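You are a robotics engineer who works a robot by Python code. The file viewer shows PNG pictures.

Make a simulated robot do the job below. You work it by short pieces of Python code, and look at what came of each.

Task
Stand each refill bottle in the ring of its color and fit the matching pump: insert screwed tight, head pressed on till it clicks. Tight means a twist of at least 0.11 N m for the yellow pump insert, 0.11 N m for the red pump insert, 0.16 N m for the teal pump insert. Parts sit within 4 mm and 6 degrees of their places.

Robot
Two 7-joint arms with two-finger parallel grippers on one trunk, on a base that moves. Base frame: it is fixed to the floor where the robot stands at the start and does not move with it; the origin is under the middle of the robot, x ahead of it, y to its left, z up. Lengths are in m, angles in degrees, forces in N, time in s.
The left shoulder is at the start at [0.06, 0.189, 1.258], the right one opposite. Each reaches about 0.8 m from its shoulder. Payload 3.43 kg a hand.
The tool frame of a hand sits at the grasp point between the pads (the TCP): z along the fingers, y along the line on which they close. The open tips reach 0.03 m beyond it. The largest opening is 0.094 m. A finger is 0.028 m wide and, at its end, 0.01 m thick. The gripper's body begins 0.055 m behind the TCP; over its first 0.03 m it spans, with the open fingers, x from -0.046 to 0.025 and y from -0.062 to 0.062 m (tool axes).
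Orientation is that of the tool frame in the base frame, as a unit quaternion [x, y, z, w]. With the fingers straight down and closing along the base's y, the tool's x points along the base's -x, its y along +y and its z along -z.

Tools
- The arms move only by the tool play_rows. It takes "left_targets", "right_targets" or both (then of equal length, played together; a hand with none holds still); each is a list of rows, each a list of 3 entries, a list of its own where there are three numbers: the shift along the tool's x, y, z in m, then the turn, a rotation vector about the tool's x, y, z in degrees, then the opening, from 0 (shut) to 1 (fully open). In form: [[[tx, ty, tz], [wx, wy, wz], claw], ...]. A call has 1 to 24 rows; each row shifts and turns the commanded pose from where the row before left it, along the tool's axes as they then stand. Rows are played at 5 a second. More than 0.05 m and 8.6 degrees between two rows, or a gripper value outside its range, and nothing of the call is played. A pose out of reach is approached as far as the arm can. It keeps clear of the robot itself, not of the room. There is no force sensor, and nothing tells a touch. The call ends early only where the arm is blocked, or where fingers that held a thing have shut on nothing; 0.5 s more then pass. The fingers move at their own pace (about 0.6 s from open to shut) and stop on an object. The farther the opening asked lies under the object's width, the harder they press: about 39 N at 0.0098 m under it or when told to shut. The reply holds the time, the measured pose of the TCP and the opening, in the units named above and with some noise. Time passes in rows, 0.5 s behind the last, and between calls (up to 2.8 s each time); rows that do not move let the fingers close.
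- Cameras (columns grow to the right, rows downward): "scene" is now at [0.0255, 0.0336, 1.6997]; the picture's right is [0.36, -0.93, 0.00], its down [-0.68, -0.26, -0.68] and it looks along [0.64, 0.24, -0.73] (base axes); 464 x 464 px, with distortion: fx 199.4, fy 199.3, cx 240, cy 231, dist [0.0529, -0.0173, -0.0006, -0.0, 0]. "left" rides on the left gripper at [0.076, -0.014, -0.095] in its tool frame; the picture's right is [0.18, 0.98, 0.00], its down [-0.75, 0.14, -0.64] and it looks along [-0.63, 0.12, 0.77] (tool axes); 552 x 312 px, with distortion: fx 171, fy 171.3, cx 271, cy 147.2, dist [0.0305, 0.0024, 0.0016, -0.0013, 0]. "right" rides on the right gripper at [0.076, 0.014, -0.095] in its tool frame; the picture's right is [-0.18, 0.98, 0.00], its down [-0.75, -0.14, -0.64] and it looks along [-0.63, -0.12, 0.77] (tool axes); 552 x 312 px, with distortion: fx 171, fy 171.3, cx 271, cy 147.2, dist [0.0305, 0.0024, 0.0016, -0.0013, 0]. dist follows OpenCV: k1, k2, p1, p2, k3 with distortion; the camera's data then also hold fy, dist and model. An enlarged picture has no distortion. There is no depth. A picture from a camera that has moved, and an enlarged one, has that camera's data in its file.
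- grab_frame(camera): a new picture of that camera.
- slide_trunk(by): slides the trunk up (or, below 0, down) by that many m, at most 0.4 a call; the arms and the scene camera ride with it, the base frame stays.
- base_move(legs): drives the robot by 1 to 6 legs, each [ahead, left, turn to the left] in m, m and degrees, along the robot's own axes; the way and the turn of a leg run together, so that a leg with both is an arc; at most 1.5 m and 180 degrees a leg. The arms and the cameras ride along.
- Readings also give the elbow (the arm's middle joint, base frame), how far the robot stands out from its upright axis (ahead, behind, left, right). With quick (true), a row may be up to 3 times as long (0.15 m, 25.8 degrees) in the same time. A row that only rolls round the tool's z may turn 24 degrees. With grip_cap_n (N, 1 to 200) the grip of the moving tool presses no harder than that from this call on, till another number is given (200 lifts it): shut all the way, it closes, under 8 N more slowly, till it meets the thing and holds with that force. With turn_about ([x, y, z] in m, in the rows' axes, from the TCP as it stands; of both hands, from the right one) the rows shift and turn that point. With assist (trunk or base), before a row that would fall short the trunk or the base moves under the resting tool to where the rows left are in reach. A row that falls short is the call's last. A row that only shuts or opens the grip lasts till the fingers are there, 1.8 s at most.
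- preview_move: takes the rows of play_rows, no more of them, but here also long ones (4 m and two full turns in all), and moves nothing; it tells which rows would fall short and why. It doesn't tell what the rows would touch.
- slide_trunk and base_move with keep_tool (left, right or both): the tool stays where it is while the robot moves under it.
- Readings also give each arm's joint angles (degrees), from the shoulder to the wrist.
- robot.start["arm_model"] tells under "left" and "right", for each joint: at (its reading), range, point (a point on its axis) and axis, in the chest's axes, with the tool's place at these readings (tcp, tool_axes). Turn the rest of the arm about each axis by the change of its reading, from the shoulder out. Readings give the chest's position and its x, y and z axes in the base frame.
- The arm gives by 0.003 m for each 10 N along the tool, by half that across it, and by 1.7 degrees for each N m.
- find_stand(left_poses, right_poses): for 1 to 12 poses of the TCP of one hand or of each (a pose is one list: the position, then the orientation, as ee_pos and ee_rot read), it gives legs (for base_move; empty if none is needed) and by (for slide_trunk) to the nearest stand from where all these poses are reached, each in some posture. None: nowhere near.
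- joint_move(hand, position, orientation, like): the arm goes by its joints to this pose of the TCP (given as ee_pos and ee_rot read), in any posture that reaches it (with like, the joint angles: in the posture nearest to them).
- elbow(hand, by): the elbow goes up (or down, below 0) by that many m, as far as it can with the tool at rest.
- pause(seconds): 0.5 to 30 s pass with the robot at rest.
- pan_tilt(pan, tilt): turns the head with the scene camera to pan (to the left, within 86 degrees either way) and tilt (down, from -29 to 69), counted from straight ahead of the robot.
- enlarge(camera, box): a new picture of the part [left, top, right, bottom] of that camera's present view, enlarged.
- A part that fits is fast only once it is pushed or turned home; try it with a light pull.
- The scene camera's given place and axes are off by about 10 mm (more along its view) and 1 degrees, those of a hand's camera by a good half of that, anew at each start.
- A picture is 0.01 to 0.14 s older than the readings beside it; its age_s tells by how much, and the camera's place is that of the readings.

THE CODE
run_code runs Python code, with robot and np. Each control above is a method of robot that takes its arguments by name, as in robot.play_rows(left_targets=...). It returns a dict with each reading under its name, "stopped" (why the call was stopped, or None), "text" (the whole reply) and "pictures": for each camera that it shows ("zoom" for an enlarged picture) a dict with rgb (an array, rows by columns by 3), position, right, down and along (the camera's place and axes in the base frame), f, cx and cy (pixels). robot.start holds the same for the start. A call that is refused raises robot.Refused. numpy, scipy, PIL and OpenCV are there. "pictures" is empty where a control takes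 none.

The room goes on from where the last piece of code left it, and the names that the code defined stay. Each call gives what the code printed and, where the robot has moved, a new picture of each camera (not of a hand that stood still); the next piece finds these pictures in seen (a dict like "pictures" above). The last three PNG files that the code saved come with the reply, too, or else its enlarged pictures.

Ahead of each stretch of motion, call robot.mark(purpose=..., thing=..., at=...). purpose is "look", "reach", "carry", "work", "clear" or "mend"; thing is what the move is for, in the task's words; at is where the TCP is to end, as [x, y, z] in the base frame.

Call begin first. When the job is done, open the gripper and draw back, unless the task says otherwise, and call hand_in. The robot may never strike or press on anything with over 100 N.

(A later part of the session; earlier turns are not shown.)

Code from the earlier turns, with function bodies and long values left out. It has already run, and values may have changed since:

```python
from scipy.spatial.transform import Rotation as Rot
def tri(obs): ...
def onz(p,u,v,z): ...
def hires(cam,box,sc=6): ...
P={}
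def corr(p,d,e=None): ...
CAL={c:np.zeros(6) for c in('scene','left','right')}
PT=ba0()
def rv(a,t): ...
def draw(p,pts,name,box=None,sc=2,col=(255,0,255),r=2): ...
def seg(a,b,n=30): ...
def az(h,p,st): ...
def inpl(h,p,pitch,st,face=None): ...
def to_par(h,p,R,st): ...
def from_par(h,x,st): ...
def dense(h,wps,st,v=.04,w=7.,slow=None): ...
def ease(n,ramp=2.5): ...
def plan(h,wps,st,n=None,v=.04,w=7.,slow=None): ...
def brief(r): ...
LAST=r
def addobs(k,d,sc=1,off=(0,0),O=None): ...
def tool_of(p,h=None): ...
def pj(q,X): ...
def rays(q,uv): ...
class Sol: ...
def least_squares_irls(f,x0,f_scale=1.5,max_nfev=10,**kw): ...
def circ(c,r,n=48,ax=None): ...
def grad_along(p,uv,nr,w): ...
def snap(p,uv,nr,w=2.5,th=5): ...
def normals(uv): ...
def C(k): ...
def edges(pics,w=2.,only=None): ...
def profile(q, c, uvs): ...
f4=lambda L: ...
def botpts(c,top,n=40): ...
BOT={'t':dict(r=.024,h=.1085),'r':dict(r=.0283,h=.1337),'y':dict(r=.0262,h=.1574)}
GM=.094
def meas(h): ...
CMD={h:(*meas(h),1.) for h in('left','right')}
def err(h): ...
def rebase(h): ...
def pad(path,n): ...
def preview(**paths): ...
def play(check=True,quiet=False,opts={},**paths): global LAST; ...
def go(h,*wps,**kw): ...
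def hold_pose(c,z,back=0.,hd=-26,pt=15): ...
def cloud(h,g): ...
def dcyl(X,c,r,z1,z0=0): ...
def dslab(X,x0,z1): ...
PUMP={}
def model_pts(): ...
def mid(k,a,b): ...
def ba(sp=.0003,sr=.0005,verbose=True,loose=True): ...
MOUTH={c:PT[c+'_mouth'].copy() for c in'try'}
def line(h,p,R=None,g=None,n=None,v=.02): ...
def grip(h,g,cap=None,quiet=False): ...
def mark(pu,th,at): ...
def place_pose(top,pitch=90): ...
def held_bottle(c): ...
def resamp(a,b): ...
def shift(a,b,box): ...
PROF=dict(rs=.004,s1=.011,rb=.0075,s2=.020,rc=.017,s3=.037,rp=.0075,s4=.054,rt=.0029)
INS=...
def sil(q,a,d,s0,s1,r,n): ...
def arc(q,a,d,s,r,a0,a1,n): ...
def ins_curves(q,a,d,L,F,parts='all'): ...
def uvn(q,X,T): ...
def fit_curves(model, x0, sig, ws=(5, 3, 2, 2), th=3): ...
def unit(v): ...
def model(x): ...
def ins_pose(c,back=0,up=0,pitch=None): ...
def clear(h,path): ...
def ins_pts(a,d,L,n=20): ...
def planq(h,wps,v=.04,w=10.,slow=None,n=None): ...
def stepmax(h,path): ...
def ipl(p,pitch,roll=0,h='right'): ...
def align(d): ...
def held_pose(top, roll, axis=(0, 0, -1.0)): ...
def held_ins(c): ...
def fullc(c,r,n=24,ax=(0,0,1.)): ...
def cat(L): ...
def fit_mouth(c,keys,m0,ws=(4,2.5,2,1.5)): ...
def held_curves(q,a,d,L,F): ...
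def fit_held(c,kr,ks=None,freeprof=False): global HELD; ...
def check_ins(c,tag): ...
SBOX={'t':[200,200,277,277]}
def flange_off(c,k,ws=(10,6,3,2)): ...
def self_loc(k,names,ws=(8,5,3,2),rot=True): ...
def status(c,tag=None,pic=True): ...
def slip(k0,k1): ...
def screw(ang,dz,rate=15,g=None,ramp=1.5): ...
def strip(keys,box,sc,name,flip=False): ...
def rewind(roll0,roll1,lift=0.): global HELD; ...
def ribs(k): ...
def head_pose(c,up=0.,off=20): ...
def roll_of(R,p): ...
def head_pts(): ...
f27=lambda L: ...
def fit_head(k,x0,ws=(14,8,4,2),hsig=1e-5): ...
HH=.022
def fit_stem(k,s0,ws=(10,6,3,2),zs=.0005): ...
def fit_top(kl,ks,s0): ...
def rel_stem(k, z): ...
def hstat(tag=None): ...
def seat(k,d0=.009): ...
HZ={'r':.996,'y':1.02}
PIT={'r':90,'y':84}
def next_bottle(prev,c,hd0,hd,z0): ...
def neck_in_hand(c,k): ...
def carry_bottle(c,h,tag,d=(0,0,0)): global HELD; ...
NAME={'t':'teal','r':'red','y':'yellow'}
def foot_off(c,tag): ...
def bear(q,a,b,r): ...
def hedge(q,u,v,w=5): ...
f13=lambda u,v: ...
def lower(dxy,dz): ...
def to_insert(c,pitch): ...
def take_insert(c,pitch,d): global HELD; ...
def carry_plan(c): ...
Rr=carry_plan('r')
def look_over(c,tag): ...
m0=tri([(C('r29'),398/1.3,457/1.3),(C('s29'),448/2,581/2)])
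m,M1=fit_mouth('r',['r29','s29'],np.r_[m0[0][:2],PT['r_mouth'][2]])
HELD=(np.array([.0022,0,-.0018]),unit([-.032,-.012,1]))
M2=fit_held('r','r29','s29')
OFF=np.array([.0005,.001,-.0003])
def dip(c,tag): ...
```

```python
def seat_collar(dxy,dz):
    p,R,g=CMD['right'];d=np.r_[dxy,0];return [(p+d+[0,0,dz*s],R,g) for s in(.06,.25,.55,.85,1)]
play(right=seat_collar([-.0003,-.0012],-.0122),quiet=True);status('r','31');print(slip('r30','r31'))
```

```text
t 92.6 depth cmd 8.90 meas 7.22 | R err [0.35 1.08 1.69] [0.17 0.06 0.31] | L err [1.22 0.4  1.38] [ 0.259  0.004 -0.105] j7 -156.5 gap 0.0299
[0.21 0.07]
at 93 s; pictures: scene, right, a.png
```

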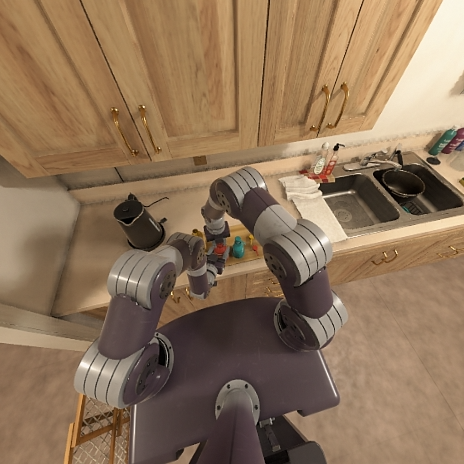

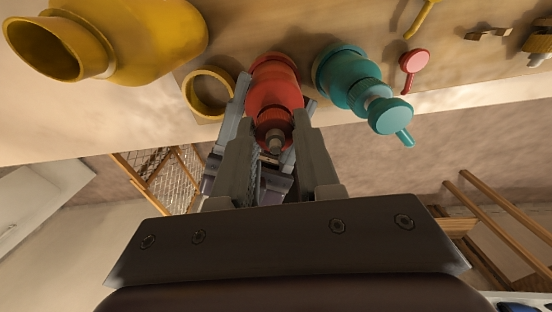

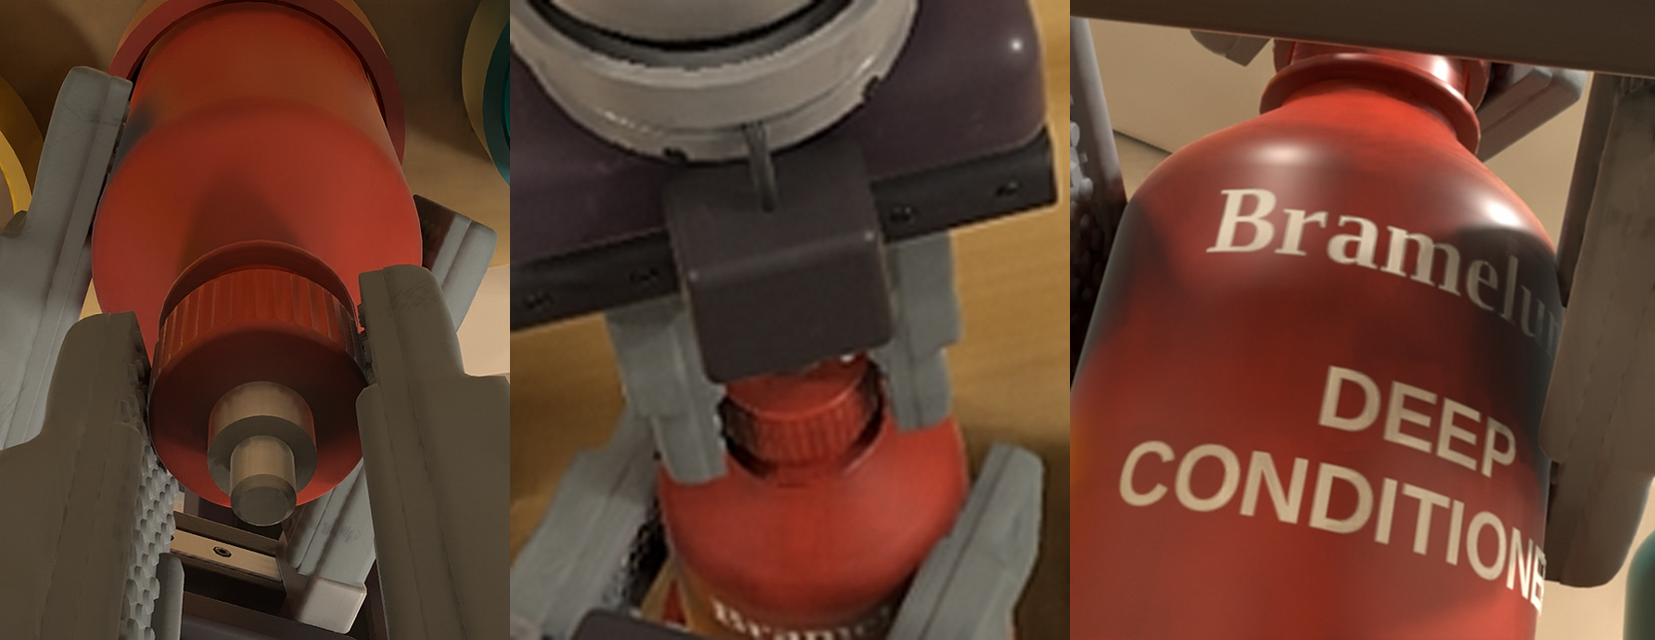

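```python
S=screw(320,.0028,rate=17);clear('right',S)
mark('work','red pump insert',CMD['right'][0]-[0,0,.004])
play(right=S,quiet=True,opts=dict(quick=True,grip_cap_n=15));status('r','32')
strip(['l31','l32'],[130,420,400,580],2.5,'b.png',True);strip(['r31','r32'],[150,255,410,420],2.5,'c.png')
```

```text
right {'rbot': (-0.01, 11, 'finger')}
t 97.1 depth cmd 11.70 meas 10.77 | R err [0.77 1.52 0.93] [ 0.3   0.06 -0.17] | L err [0.33 0.41 1.47] [ 0.448 -0.003 -0.228] j7 160.0 gap 0.0299
at 97 s; pictures: scene, right, a.png, b.png, c.png
```

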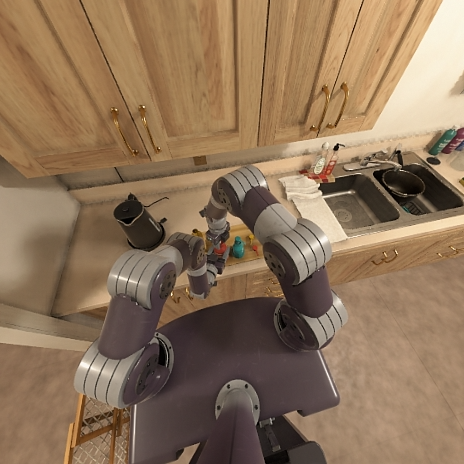

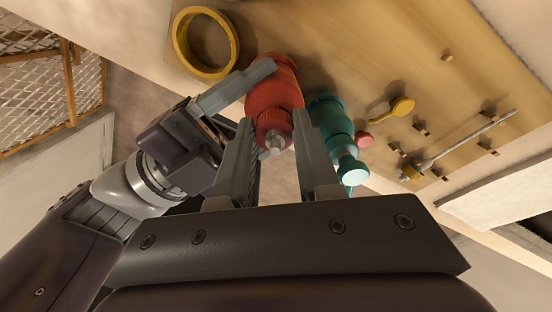

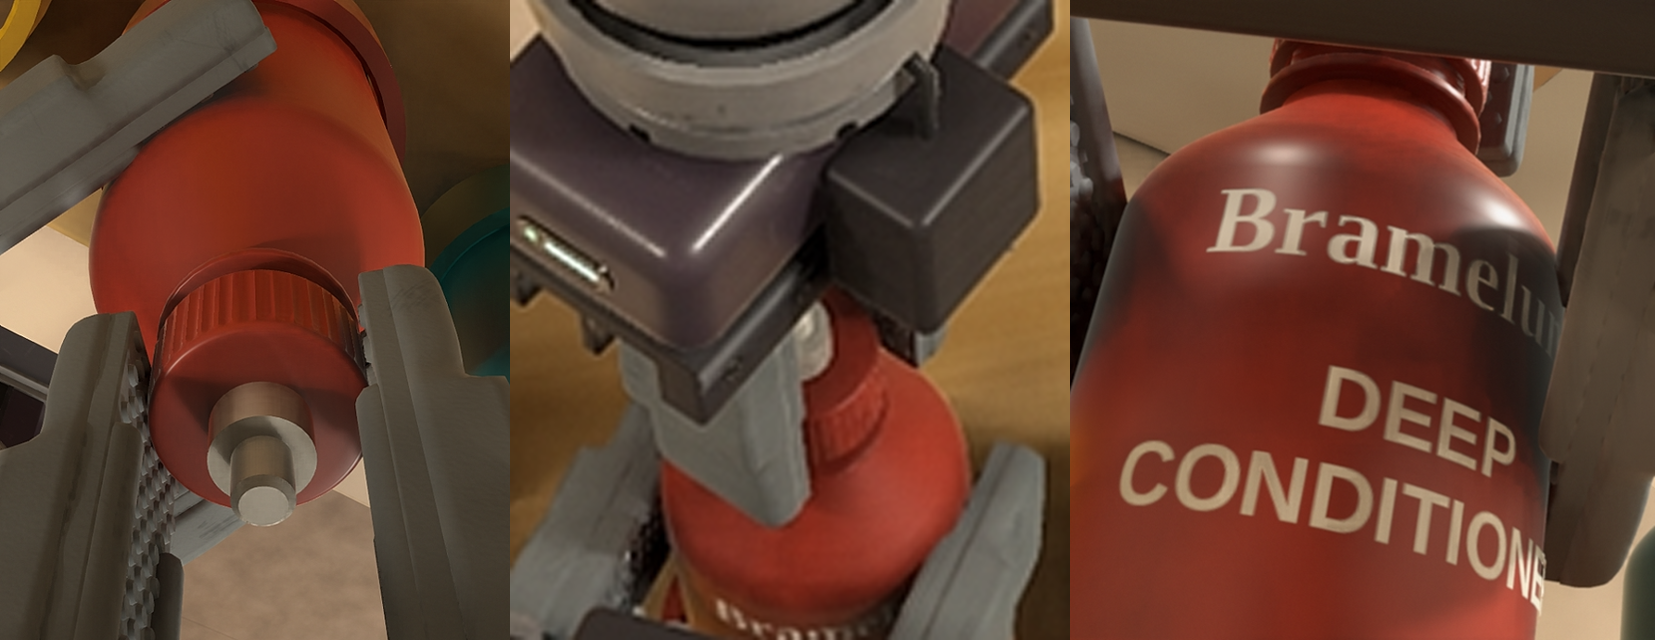

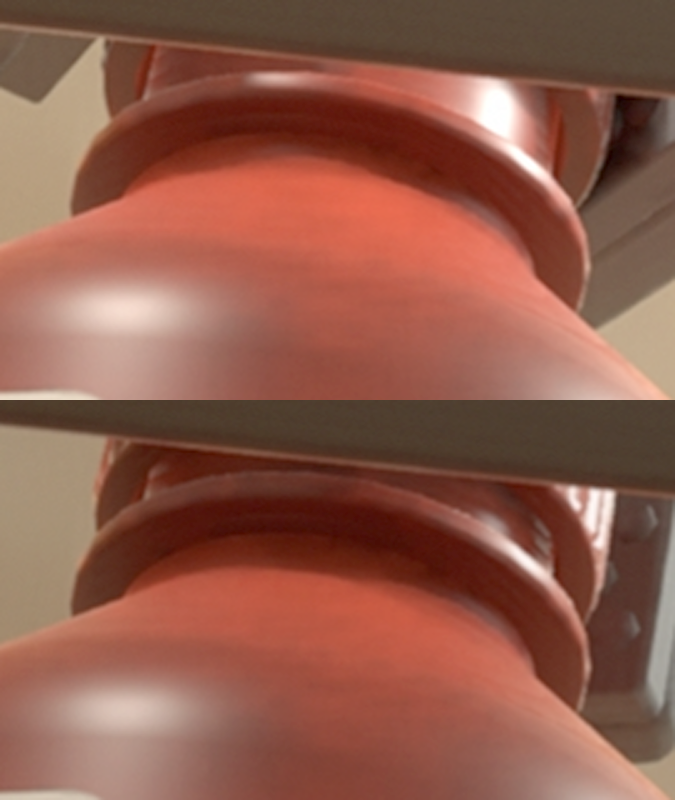

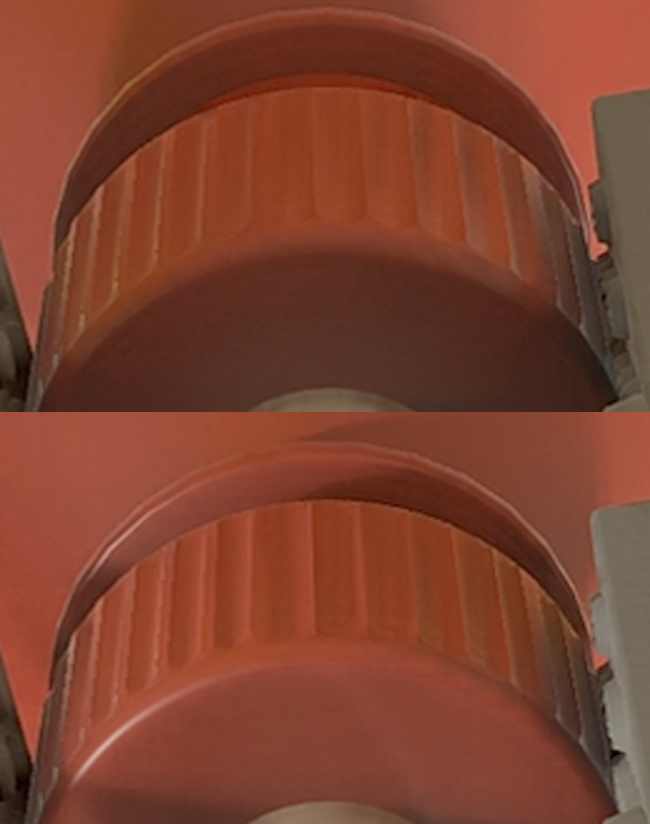

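```python
rewind(160,-140,.0012);status('r','33',False)
grip('right',0,17,quiet=True);status('r','34',False)
play(right=screw(240,.0017,rate=16,ramp=2.5),quiet=True,opts=dict(quick=True));status('r','35')
strip(['l34','l35'],[130,420,400,580],2.5,'b.png',True);strip(['r34','r35'],[150,255,410,420],2.5,'c.png')
```

```text
t 101.0 depth cmd 10.50 meas 8.53 | R err [0.01 1.54 1.97] [ 0.04  0.4  -0.09] | L err [1.03 0.92 1.72] [ 0.089  0.148 -0.117] j7 -140.1 gap 0.0422
t 102.1 depth cmd 10.50 meas 9.22 | R err [2.12 0.3  1.28] [0.11 0.05 0.03] | L err [ 0.45 -0.85  2.76] [ 0.483 -0.009 -0.191] j7 -140.1 gap 0.0298
t 106.0 depth cmd 12.20 meas 11.28 | R err [1.31 0.57 0.92] [0.25 0.12 0.53] | L err [0.29 0.7  1.11] [ 0.217  0.003 -0.767] j7 99.0 gap 0.0304
at 106 s; pictures: scene, right, a.png, b.png, c.png
```

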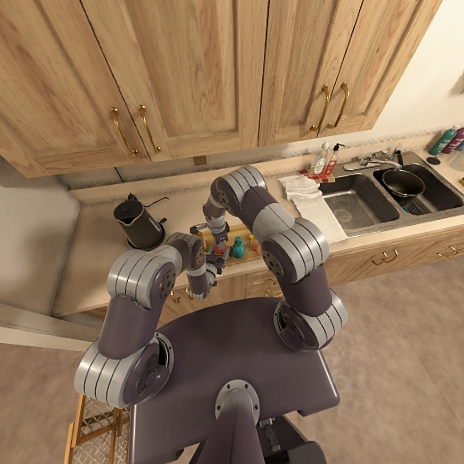

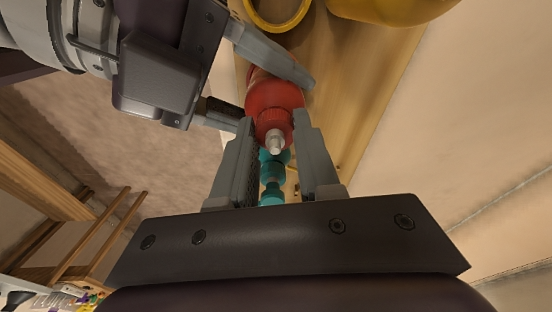

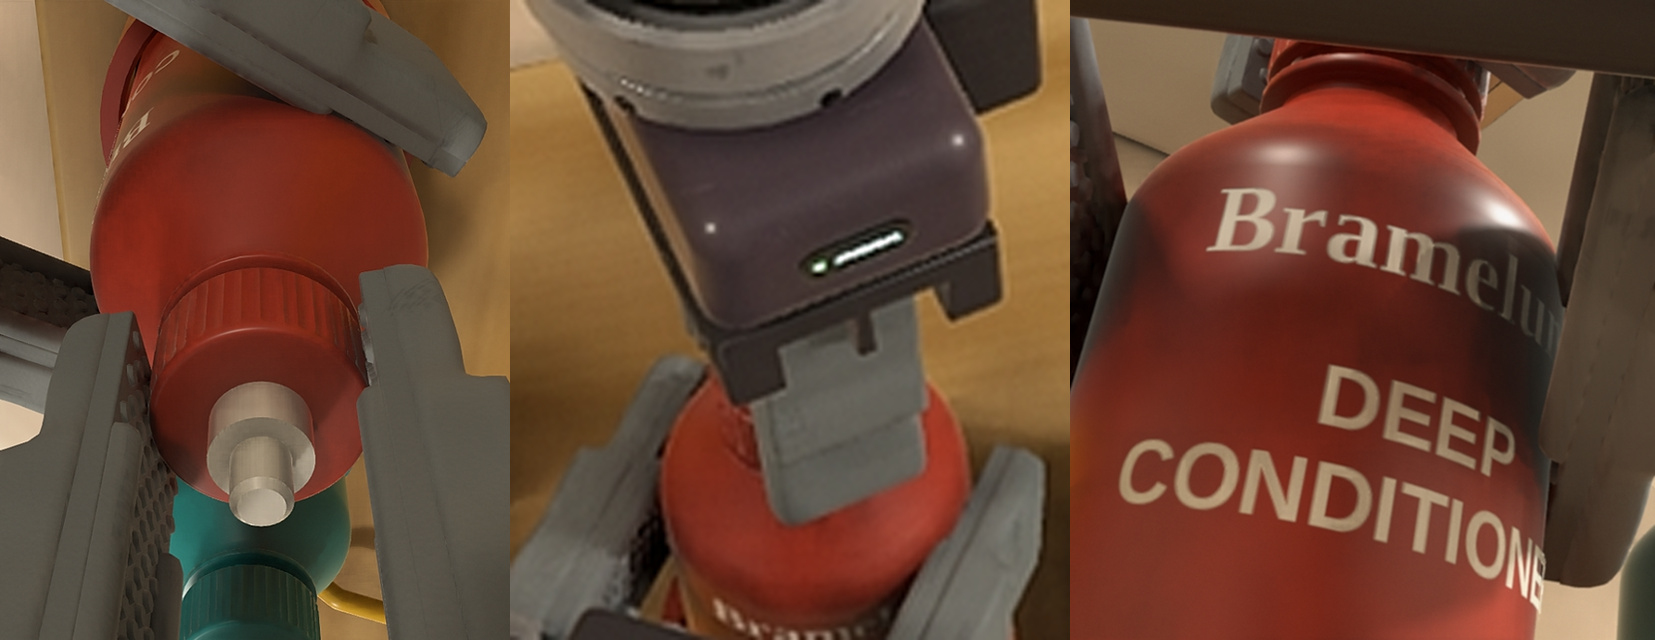

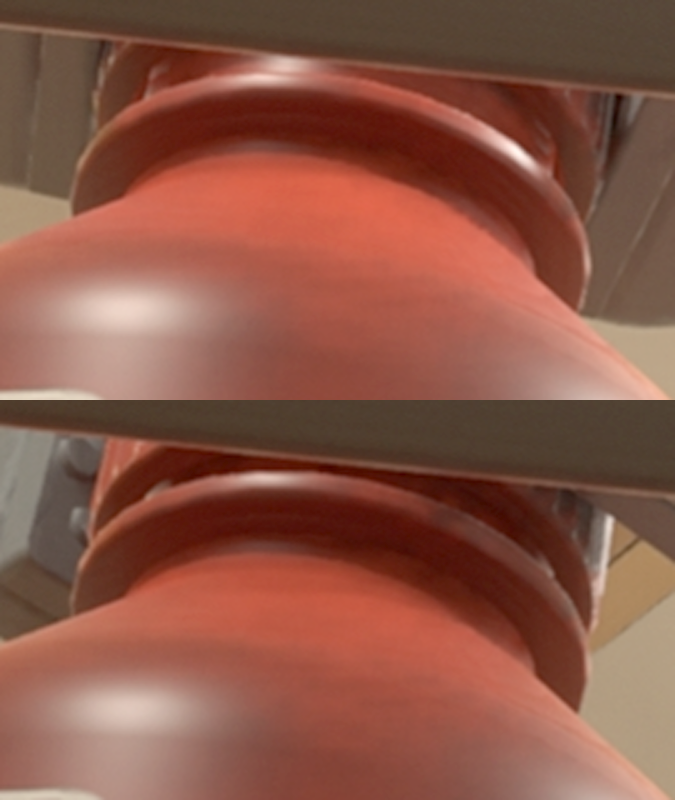

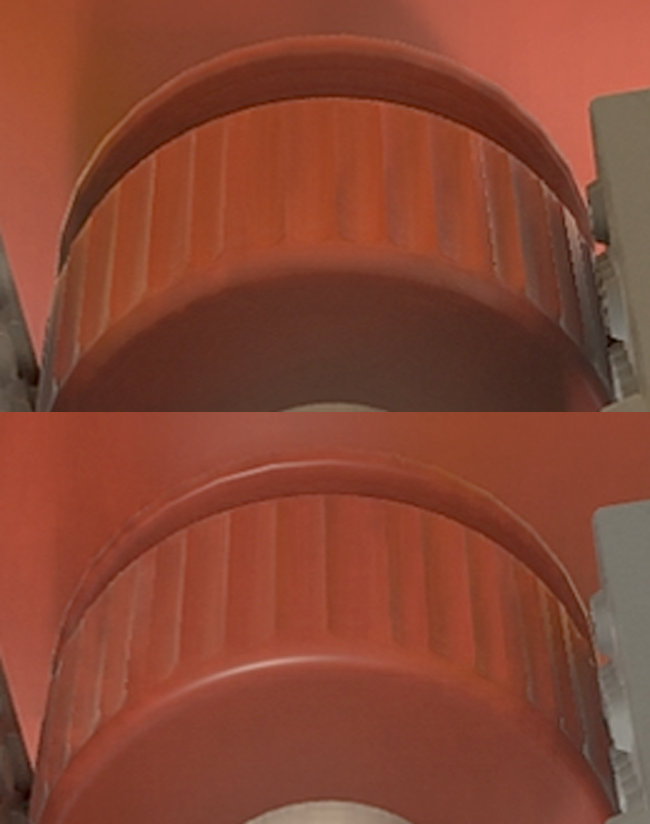

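```python
tip,res=tri([(C('s28'),597/2,390/2),(C('r27'),540/1.2,335/1.2)]);print(tip,res)
hd_t=onz(C('s28'),507/2,319/2,1.0595);print(hd_t,np.degrees(np.arctan2(*(tip-hd_t)[1::-1]))%360)
SP={'t':(hd_t-[0,0,.005],tip)}
def clear2(path):
    best={}
    for i,(p,R,g) in enumerate(path):
        a=max(g*GM/2,.012)
        boxes=[([-.03,-.05,-.11],[.03,.05,-.055]),([-.046,-.017,-.1],[0,.017,-.055]),([-.045,-.045,-.25],[.045,.045,-.11]),([.03,-.005,-.13],[.103,.033,-.084]),([-.016,a,-.055],[.016,a+.015,.03]),([-.016,-a-.015,-.055],[.016,-a,.03])]
        for c,(h0,t) in SP.items():
            m=MOUTH[c]
            for nm,X,r in(('spout',np.vstack([seg(h0,t,12),seg(h0,np.r_[t[:2],h0[2]],12)]),.004),('pump',np.vstack([circ(m+[0,0,z],rr,24) for z,rr in((.034,.013),(.024,.013),(.002,.0155),(-.013,.0155),(-.034,BOT[c]['r']),(-.06,BOT[c]['r']),(-.08,BOT[c]['r']))]),0)):
                Y=(X-p)@R
                for j,(lo,hi) in enumerate(boxes):
                    d=np.linalg.norm(np.maximum(np.maximum(np.array(lo)-Y,Y-np.array(hi)),0),axis=1).min()-r
                    if d<best.get(c+nm,(9,))[0]: best[c+nm]=(round(float(d),4),i,j)
    return best
for off in(-20,0,15,20,25):
    print(off,clear2([(*head_pose('r',u,off),.042/GM) for u in np.arange(0,.14,.01)]))
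```

```text
[0.6101 0.4061 1.0493] [0.0001 0.0001]
[0.6389 0.4343 1.0595] 224.4360386992114
-20 {'tspout': (0.0124, 0, 0), 'tpump': (0.0107, 0, 0)}
0 {'tspout': (0.0077, 3, 0), 'tpump': (0.0178, 1, 0)}
15 {'tspout': (0.0056, 0, 0), 'tpump': (0.018, 1, 0)}
20 {'tspout': (0.0076, 3, 0), 'tpump': (0.0167, 0, 0)}
25 {'tspout': (0.0084, 0, 3), 'tpump': (0.0148, 0, 0)}
at 106 s; pictures: none, as the robot has not moved
```

```python
MOUTH['t'][:2]=hd_t[:2];OFF=np.array([.0006,.0011,0]);HOFF={'r':-13,'y':-20}
def reach_head(c,tag):
    g=.042/GM;p,R,_=CMD['right'];hp=lambda u,dy=0:(head_pose(c,u,HOFF[c])[0]-OFF+[0,dy,0],head_pose(c,u,HOFF[c])[1])
    sv=CMD['right'];CMD['right']=(p,R,g);pe=hp(0)[0];r0,r1=roll_of(R,p),roll_of(hp(0)[1],pe)
    Rr=planq('right',[(p+[0,0,.042],rv([0,0,1],15)@R,g),(*ipl(np.r_[(.35*p+.65*pe)[:2],p[2]+.04],90,.3*r0+.7*r1),g),(*hp(.105,-.006),g),(*hp(.035,-.001),g),(*hp(0),g)],v=.032,w=15)
    print(stepmax('right',Rr));CMD['right']=sv;cl=clear2(Rr);print(cl);clear('right',Rr[2:]);assert min(v[0] for v in cl.values())>.008
    print(np.array([x[0]-p for x in Rr[:6]]))
    mark('clear',NAME[c]+' pump insert',p+[0,0,.042]);grip('right',g,quiet=True)
    mark('reach',NAME[c]+' pump head',pe);play(right=Rr,opts=dict(quick=True))
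    P['r'+tag]=hires('right',[228,60,320,175]);P['s'+tag]=hires('scene',SBOX[c]);P['l'+tag]=hires('left',[222,95,314,195])
    p,R=meas('right');x,M=fit_head('r'+tag,R.T@(np.r_[PT[c+'_head'][:2],.946]-p),(20,14,8,4,2))
    s,M2=fit_top('l'+tag,'s'+tag,MOUTH[c]+[0,0,.0195]);u,v=pj(C('s'+tag),s)[0]
    draw(M[0][0],M[0][1],'a.png',None,1.2,r=1.2);draw(M2[1][0],M2[1][1],'b.png',[u-80,v-60,u+80,v+100],5,r=1.2);draw(M2[0][0],M2[0][1],'c.png',[130,420,400,580],3,r=1.2)
    return x,s
x,STEM=reach_head('r','36')
```

```text
(17, np.float64(0.03335417326546804), np.float64(9.901375745630032))
{'tspout': (0.0125, 16, 0), 'tpump': (0.0127, 9, 4)}
right {'counter': (0.0217, 14, 'finger'), 'board': (0.0089, 14, 'finger'), 'tring': (0.0158, 14, 'finger'), 'tbot': (0.0194, 14, 'body'), 'tpump': (0.0101, 14, 'body'), 'rhead': (0.0071, 13, 'finger'), 'yhead': (0.0186, 13, 'finger')}
[[ 0.      0.      0.0063]
 [ 0.      0.      0.0258]
 [ 0.     -0.0001  0.042 ]
 [ 0.0005 -0.0067  0.0419]
 [ 0.0015 -0.0222  0.0418]
 [ 0.003  -0.0436  0.0415]]
t 110.4 rows 17 chest z 1.3552
  right cmd [0.6441 0.3482 0.9617] err mm [-0.2   0.63 -0.45] deg [-0.09  0.17 -0.25] gap 0.0417 [1.7, 50.3, 41.1, 72.2, -0.5, 16.4, -19.4]
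fit n 60 median px 0.16
head [-1.89 -1.07 16.79 -1.03  1.21 22.  ] [0.13 0.04 0.2  2.98 4.04 0.01]
fit n 42 median px 0.2
top [0.634  0.5157 1.0723] [ 0.33 -0.32  0.15] [0.14 0.09 0.15]
at 110 s; pictures: scene, right, a.png, b.png, c.png
```

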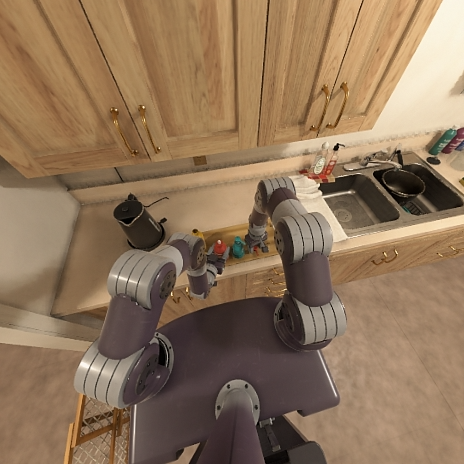

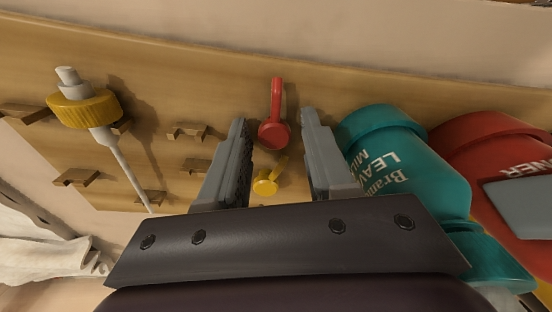

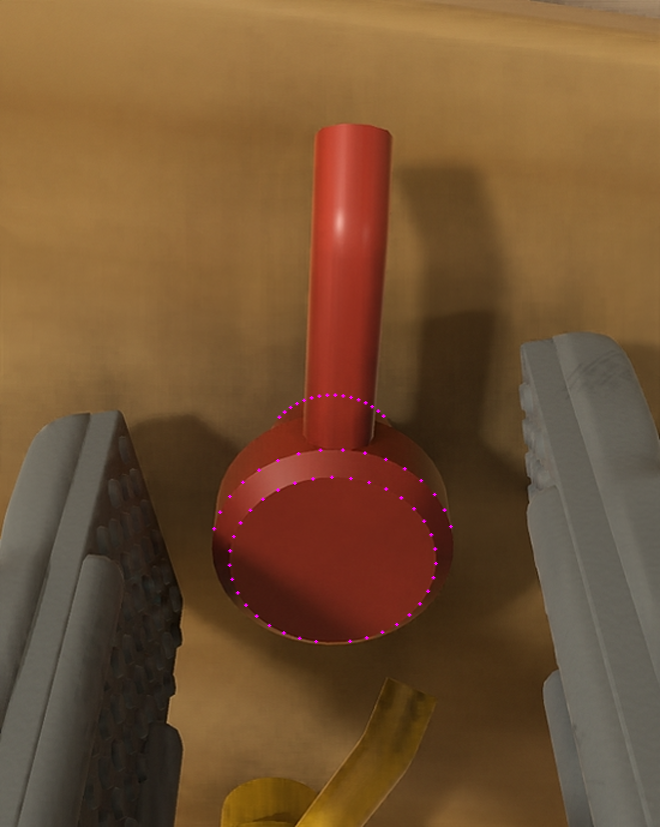

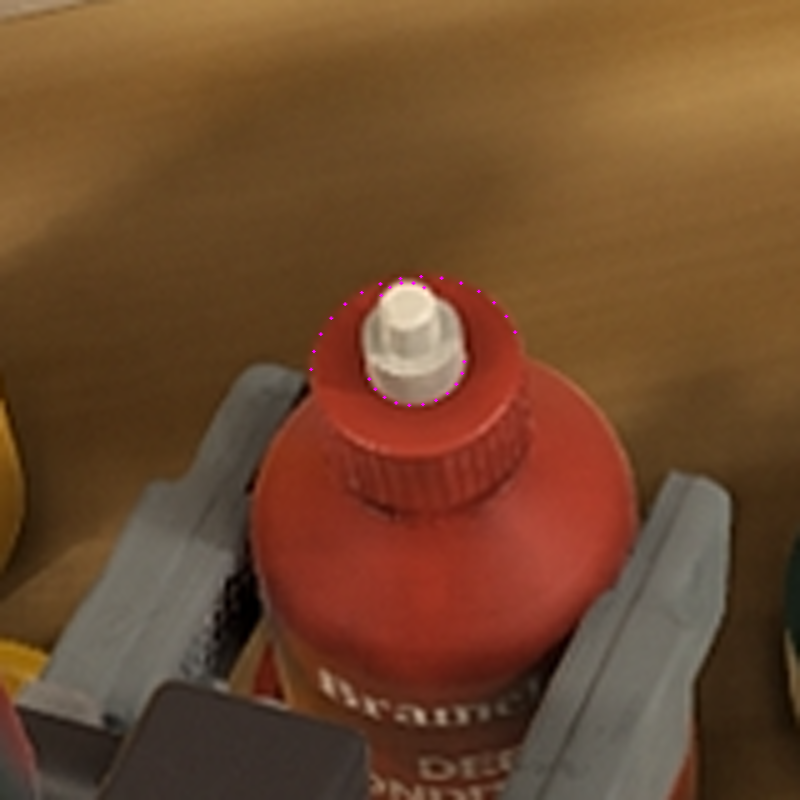

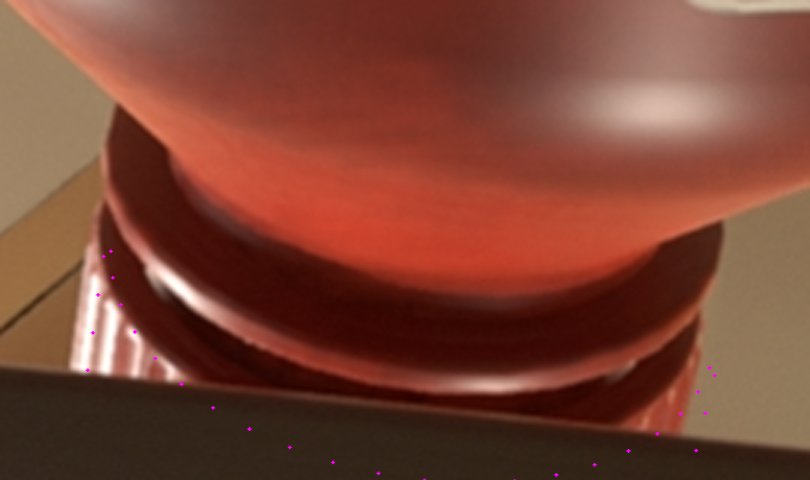

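```python
def rel_stem(k,z):
    q=corr(P[k],CAL['right']);dn=np.array([0,0,-1.]);F=PROF
    model=lambda x:[(q,*cat([arc(q,np.r_[x,z],dn,F['s2'],F['rb'],-85,85,21),arc(q,np.r_[x,z],dn,F['s3'],F['rc'],-80,80,25),sil(q,np.r_[x,z],dn,.019,.03,F['rc'],4)]))]
    x,sd=fit_curves(model,STEM[:2].copy(),np.array([.003]*2),(12,8,4,2));p,R=tool_of(P[k]);d=p+R@(HELD[0]+HH*HELD[1])-np.r_[x,z]
    print('stem seen',np.round((x-STEM[:2])*1000,2),'sleeve-stem',np.round(d*1000,2));draw(q,model(x)[0][1],'a.png',[130,120,430,560],2.4,r=1.2);return d
def carry_head(c,x,tag,turn=0):
    global HELD
    p,R,_=CMD['right'];play(right=line('right',p+R@[x[0]*.5,x[1]*.8,0],g=0,n=4),check=False,opts=dict(grip_cap_n=36))
    assert abs(LAST['right_finger_gap']-.025)<.002
    P['r'+tag+'a']=hires('right',[228,60,320,175]);x,M=fit_head('r'+tag+'a',x[:3]*[.5,0,1],(20,14,8,4,2));HELD=(x[:3],unit([*x[3:5],1]))
    p,R,_=CMD['right'];pe,Re=held_pose(STEM+[0,0,HH+.0045]-OFF,roll_of(rv([0,0,1],turn)@R,STEM))
    Rr=planq('right',[(p+[0,0,.02],R,0),(p+[0,-.005,.105],R,0),(np.r_[(.7*p+.3*pe)[:2],pe[2]+.006],R,0),(pe+.12*(p-pe)*[1,1,0]+[0,0,.009],Re,0),(pe,Re,0)],v=.028)
    cl=clear2(Rr);print(stepmax('right',Rr),cl);assert min(v[0] for v in cl.values())>.008
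    print(np.array([a[0]+a[1]@(HELD[0]+HH*HELD[1]) for a in Rr]).round(3).tolist())
    mark('carry',NAME[c]+' pump head',pe-[0,0,.0135]);play(right=Rr)
    P['r'+tag]=hires('right',[228,60,320,175]);P['s'+tag]=hires('scene',SBOX[c])
    x,M=fit_head('r'+tag,HELD[0]);HELD=(x[:3],unit([*x[3:5],1]));d=rel_stem('r'+tag,STEM[2])
    u,v=pj(C('s'+tag),STEM)[0];draw(C('s'+tag),head_pts()[:48],'b.png',[u-80,v-80,u+80,v+80],5,r=1.2);return d
d=carry_head('r',x,'37',8)
```

```text
t 112.0 rows 4 chest z 1.3552
  right cmd [0.6453 0.3478 0.9617] err mm [-0.39  0.57  1.21] deg [ 0.04  0.46 -0.18] gap 0.0241 [2.0, 50.8, 40.6, 71.7, 0.0, 17.4, -20.2]
fit n 55 median px 0.22
head [-1.56 -0.06 16.53 -3.51  5.59 22.  ] [0.15 0.05 0.22 3.16 4.76 0.01]
(14, np.float64(0.029524120571390828), np.float64(2.5221536231445167)) {'tspout': (0.0133, 0, 0), 'tpump': (0.0171, 0, 0)}
[[0.647, 0.348, 0.928], [0.647, 0.348, 0.944], [0.647, 0.347, 0.972], [0.647, 0.345, 1.0], [0.647, 0.343, 1.024], [0.646, 0.35, 1.047], [0.645, 0.37, 1.069], [0.643, 0.393, 1.082], [0.641, 0.416, 1.084], [0.639, 0.443, 1.085], [0.637, 0.471, 1.086], [0.635, 0.496, 1.086], [0.634, 0.51, 1.079], [0.633, 0.515, 1.077]]
t 115.1 rows 14 chest z 1.351
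  right cmd [0.632  0.5139 1.1153] err mm [0.7  1.39 0.7 ] deg [ 0.02  0.14 -0.04] gap 0.0241 [-21.8, 29.3, 36.4, 79.2, -0.7, 35.3, -4.0]
fit n 55 median px 0.12
head [-1.64 -0.1  16.6  -5.59  0.01 22.  ] [0.14 0.04 0.21 3.07 4.14 0.01]
fit n 35 median px 0.21
stem seen [ 0.05 -0.14] sleeve-stem [0.15 0.37 5.12]
sleeve bottom - stem top [0.1929 0.2313 5.1231]
at 115 s; pictures: scene, right, a.png, b.png
```

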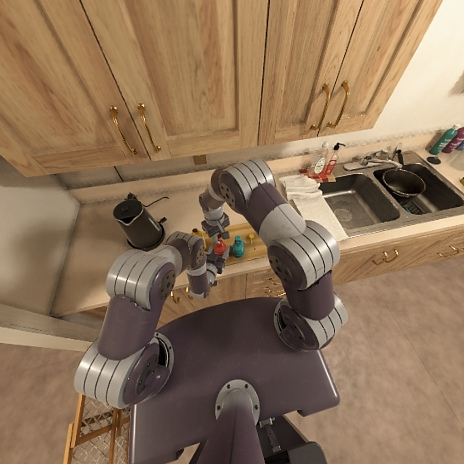

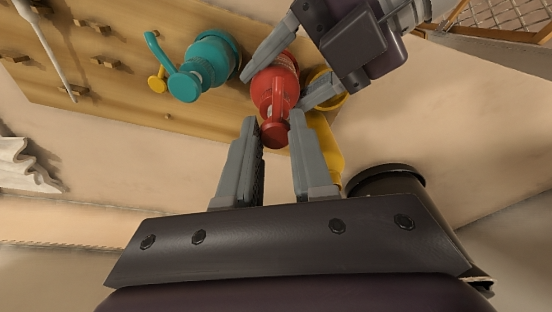

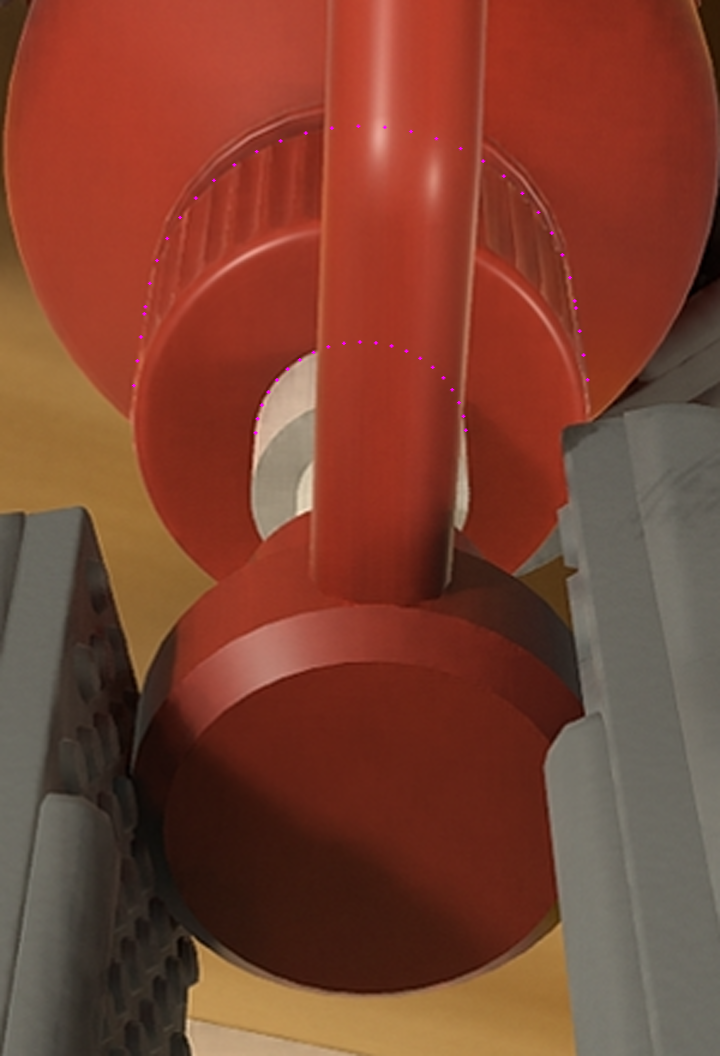

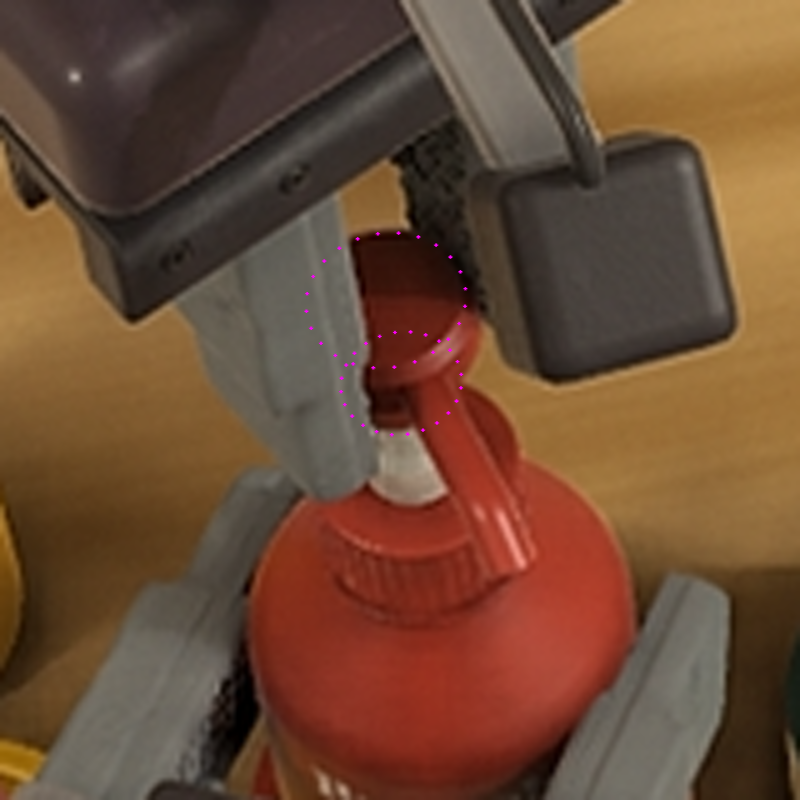

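```python
def seat(k,d0=.009):
    q=corr(P[k],CAL['right']);p,R=tool_of(P[k]);x,_=fit_head(k,HELD[0],(8,4,2));a=p+R@x[:3];d=R@unit([*x[3:5],1]);F=PROF
    def model(y):
        s=a+(HH-y[0])*d+y[1]*R[:,1];return [(q,*cat([arc(q,s,d,F['s2'],F['rb'],-70,70,21),arc(q,s,d,F['s3'],F['rc'],-70,70,21)]))]
    y,sd=fit_curves(model,np.array([d0,0]),np.array([.005,.001]),(8,4,2));print(k,'coaxial depth mm',np.round(y*1000,2))
def hdepth():
    p,R=meas('right');return (STEM-p-R@(HELD[0]+HH*HELD[1]))[2]
def press(c,d,tag):
    mark('work',NAME[c]+' pump head',CMD['right'][0]-[0,0,d[2]+.009])
    play(right=line('right',CMD['right'][0]+[-.7*d[0],-.7*d[1],-d[2]-.0045],n=4),quiet=True);hstat()
    assert hdepth()>.0025
    play(right=line('right',CMD['right'][0]+[-.0003,-.0002,-.0125],n=6),quiet=True);hstat(tag);seat('r'+tag)
press('r',d,'38')
```

```text
t 116.1 head depth cmd 5.20 meas 2.54 | R err [-0.18  2.01  2.66] [0.08 0.06 0.01] | L err [ 0.62 -0.59  1.56] [ 0.38 -0.08 -0.15] gap 0.0241
t 117.4 head depth cmd 17.70 meas 9.16 | R err [-0.27  2.57  8.53] [ 0.1  -0.15 -0.12] | L err [1.64 0.59 1.01] [ 0.07 -0.21 -0.09] gap 0.0241
fit n 54 median px 0.08
head [-1.64 -0.1  16.61 -6.19  0.98 22.  ] [0.14 0.05 0.21 3.06 4.16 0.01]
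fit n 32 median px 0.26
stem seen [-1.16  1.02] sleeve-stem [ 0.17 -0.02 -9.16]
fit n 54 median px 0.07
head [-1.63 -0.09 16.6  -6.03  0.59 22.  ] [0.14 0.05 0.21 3.06 4.16 0.01]
fit n 27 median px 0.26
r38 coaxial depth mm [8.64 0.1 ]
at 117 s; pictures: scene, right, a.png
```

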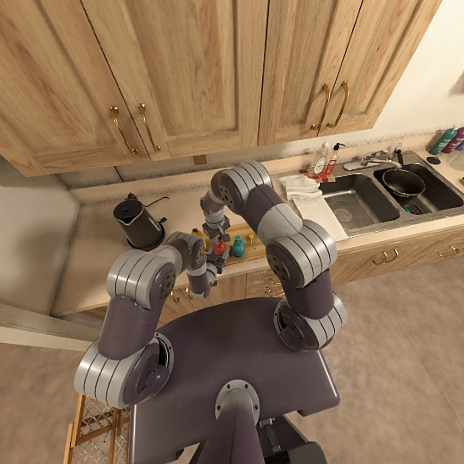

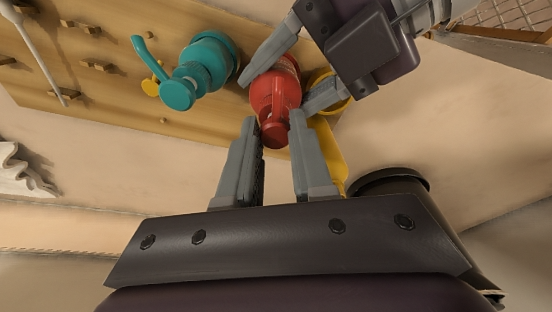

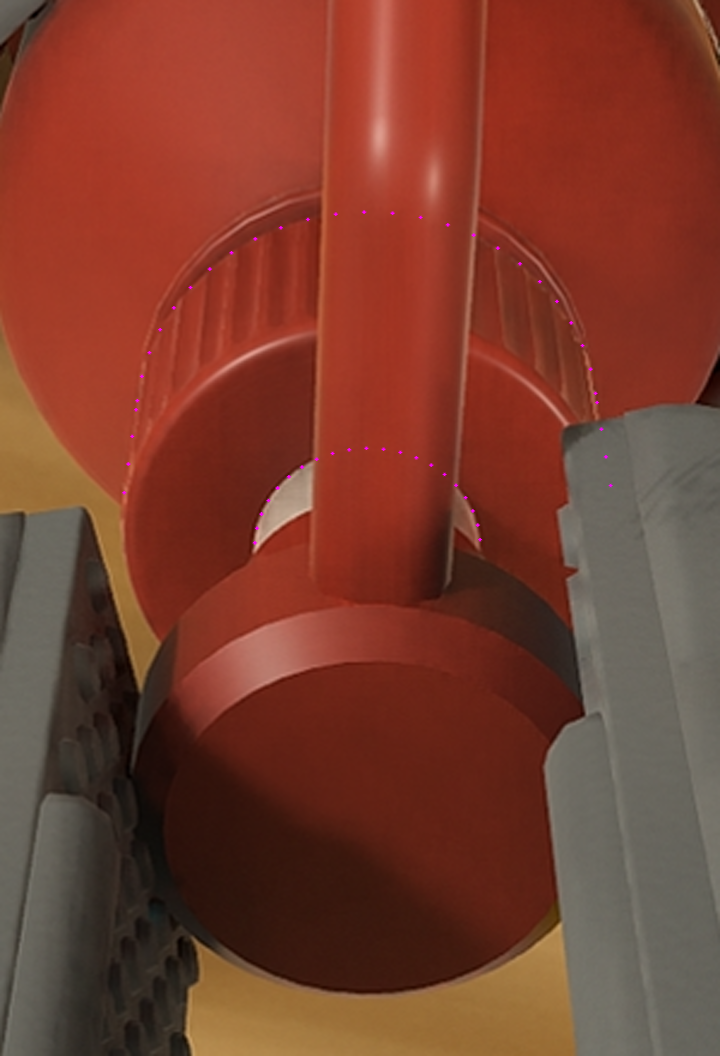

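```python
play(right=line('right',CMD['right'][0]+[0,0,.0112],n=4),quiet=True);hstat('39');seat('r39')
```

```text
t 118.6 head depth cmd 6.50 meas 8.41 | R err [-0.38  2.35 -1.91] [ 0.02  0.09 -0.11] | L err [-0.41  0.19  3.24] [ 0.21 -0.55 -0.18] gap 0.0241
fit n 55 median px 0.14
head [-1.64 -0.1  16.61 -5.63  0.21 22.  ] [0.14 0.05 0.21 3.05 4.16 0.01]
fit n 36 median px 0.26
stem seen [-0.98  0.86] sleeve-stem [-0.27 -0.13 -8.41]
fit n 55 median px 0.17
head [-1.62 -0.09 16.59 -5.41  0.51 22.  ] [0.14 0.05 0.21 3.06 4.17 0.01]
fit n 28 median px 0.42
r39 coaxial depth mm [8.99 0.1 ]
at 119 s; pictures: scene, a.png
```

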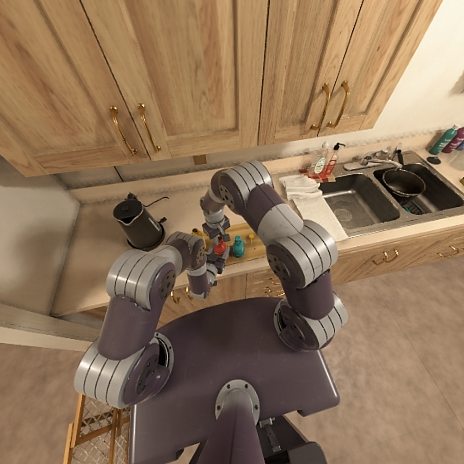

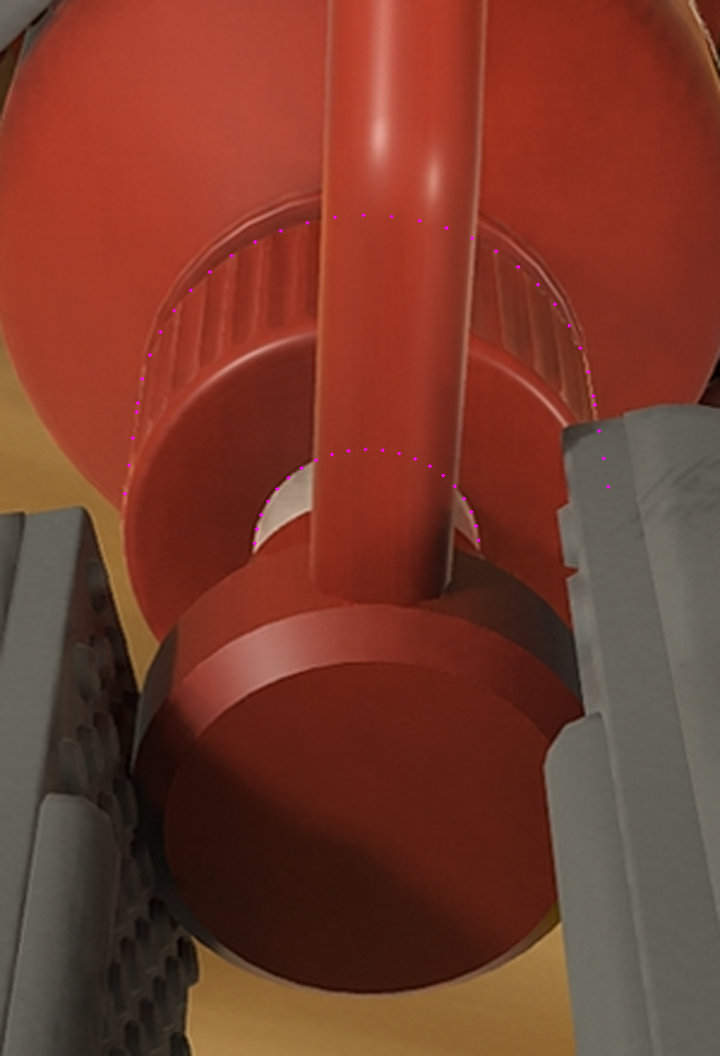

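```python
PUMP['r']=197;MOUTH['r']=np.r_[STEM[:2],MOUTH['r'][2]];h0=STEM+[0,0,.008];SP['r']=(h0,h0+.041*rv([0,0,1],197)[:,0]-[0,0,.005])
OFF=np.array([.0008,.0016,-.0006]);PIT['y']=88;HZ['y']=1.021
op,mv=next_bottle('r','y',-26,-26,HZ['r']);t=preview(**mv);print(t,clear2(mv['right'][2:]),clear2(mv['left']));assert 'every' in t
mark('clear','red pump head',CMD['right'][0]+[0,0,.027]);play(check=False,quiet=True,**op)
mark('reach','yellow refill bottle',mv['right'][-1][0]);play(**mv)
P['r40']=hires('right',[228,60,320,175]);h=neck_in_hand('y','r40')
```

```text
(11, np.float64(0.02565669459247413), np.float64(1.3697013256164816)) (11, np.float64(0.019937138886541427), np.float64(0.6864150618561741))
right {'rpump': (0.0079, 0, 'finger'), 'ybot': (0.0094, 8, 'finger')}
left {'tbot': (0.0115, 0, 'finger'), 'tpump': (0.0191, 0, 'finger'), 'rbot': (0.0077, 1, 'finger'), 'rpump': (0.021, 1, 'finger')}
every row is in reach {'tspout': (0.0606, 0, 5), 'tpump': (0.051, 0, 5), 'rspout': (0.0259, 1, 5), 'rpump': (0.0194, 0, 5)} {'tspout': (0.0516, 0, 5), 'tpump': (0.0084, 0, 5), 'rspout': (0.03, 0, 1), 'rpump': (0.0077, 1, 5)}
t 122.6 rows 11 chest z 1.352
  right cmd [0.6962 0.611  1.0925] err mm [-0.52  1.43 -0.64] deg [-0.27  0.11 -0.14] gap 0.0454 [-28.1, 52.5, 23.9, 54.9, -0.2, 46.7, 0.5]
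  left cmd [0.5571 0.6352 1.0417] err mm [ 0.23 -1.46 -0.43] deg [ 0.32 -0.12  0.08] gap 0.066 [-0.6, 46.6, 72.1, 87.2, -28.5, -97.8, -12.8]
fit n 54 median px 0.49
neck in hand mm [ 0.78 -0.34 11.97] vs map [-2.11 -1.1   3.46]
at 123 s; pictures: scene, right, left, a.png
```

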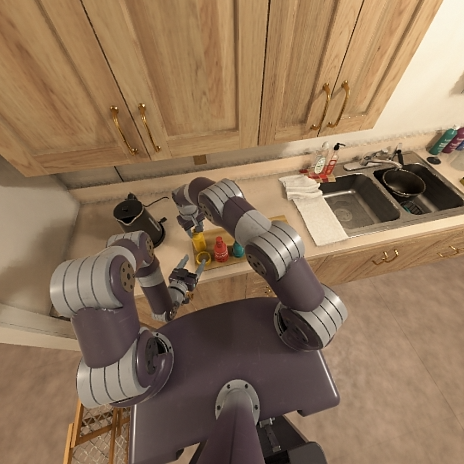

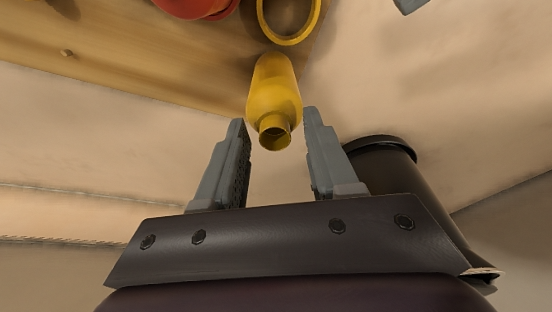

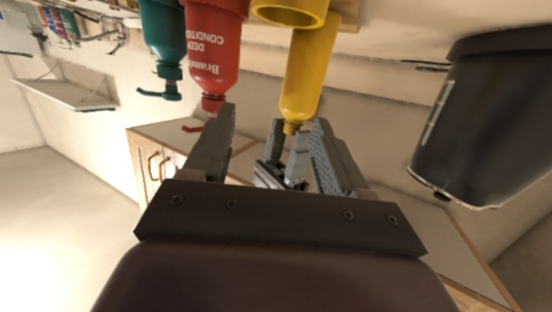

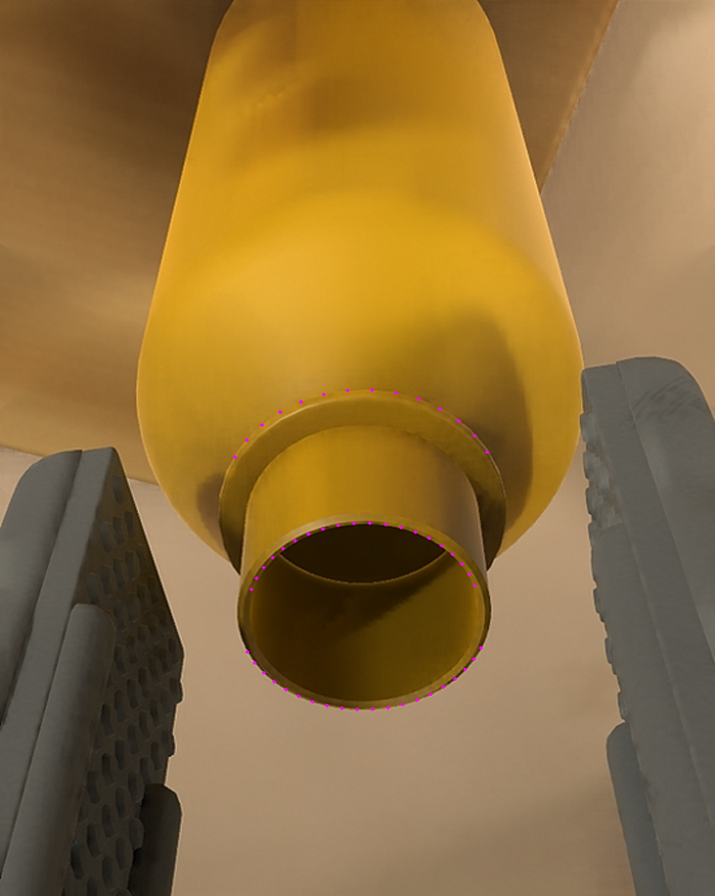

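```python
OFF=np.array([.0002,.001,0])
carry_bottle('y',h,'41',(-.0005,-.0003,-.0005))
```

```text
t 124.2 rows 4 chest z 1.352
  right cmd [0.6968 0.611  1.093 ] err mm [-0.04  2.07  0.42] deg [-0.01  0.39 -0.13] gap 0.0237 [-28.0, 52.7, 23.7, 54.7, 0.1, 47.1, 0.1]
(array([-0.0002, -0.    ,  0.017 ]), array([ 0.0291, -0.0035,  0.9996]))
t 126.1 rows 7 chest z 1.352
  right cmd [0.6257 0.5999 1.1304] err mm [-0.11  2.7   1.1 ] deg [-0.04  0.15 -0.19] gap 0.0237 [-31.6, 33.3, 32.3, 73.3, -0.1, 39.1, 0.5]
top [0.6262 0.6031 1.1145] bottom [0.6268 0.603  0.9619] ring [0.6266 0.6014 0.949 ]
at 126 s; pictures: scene, right, a.png, b.png
```

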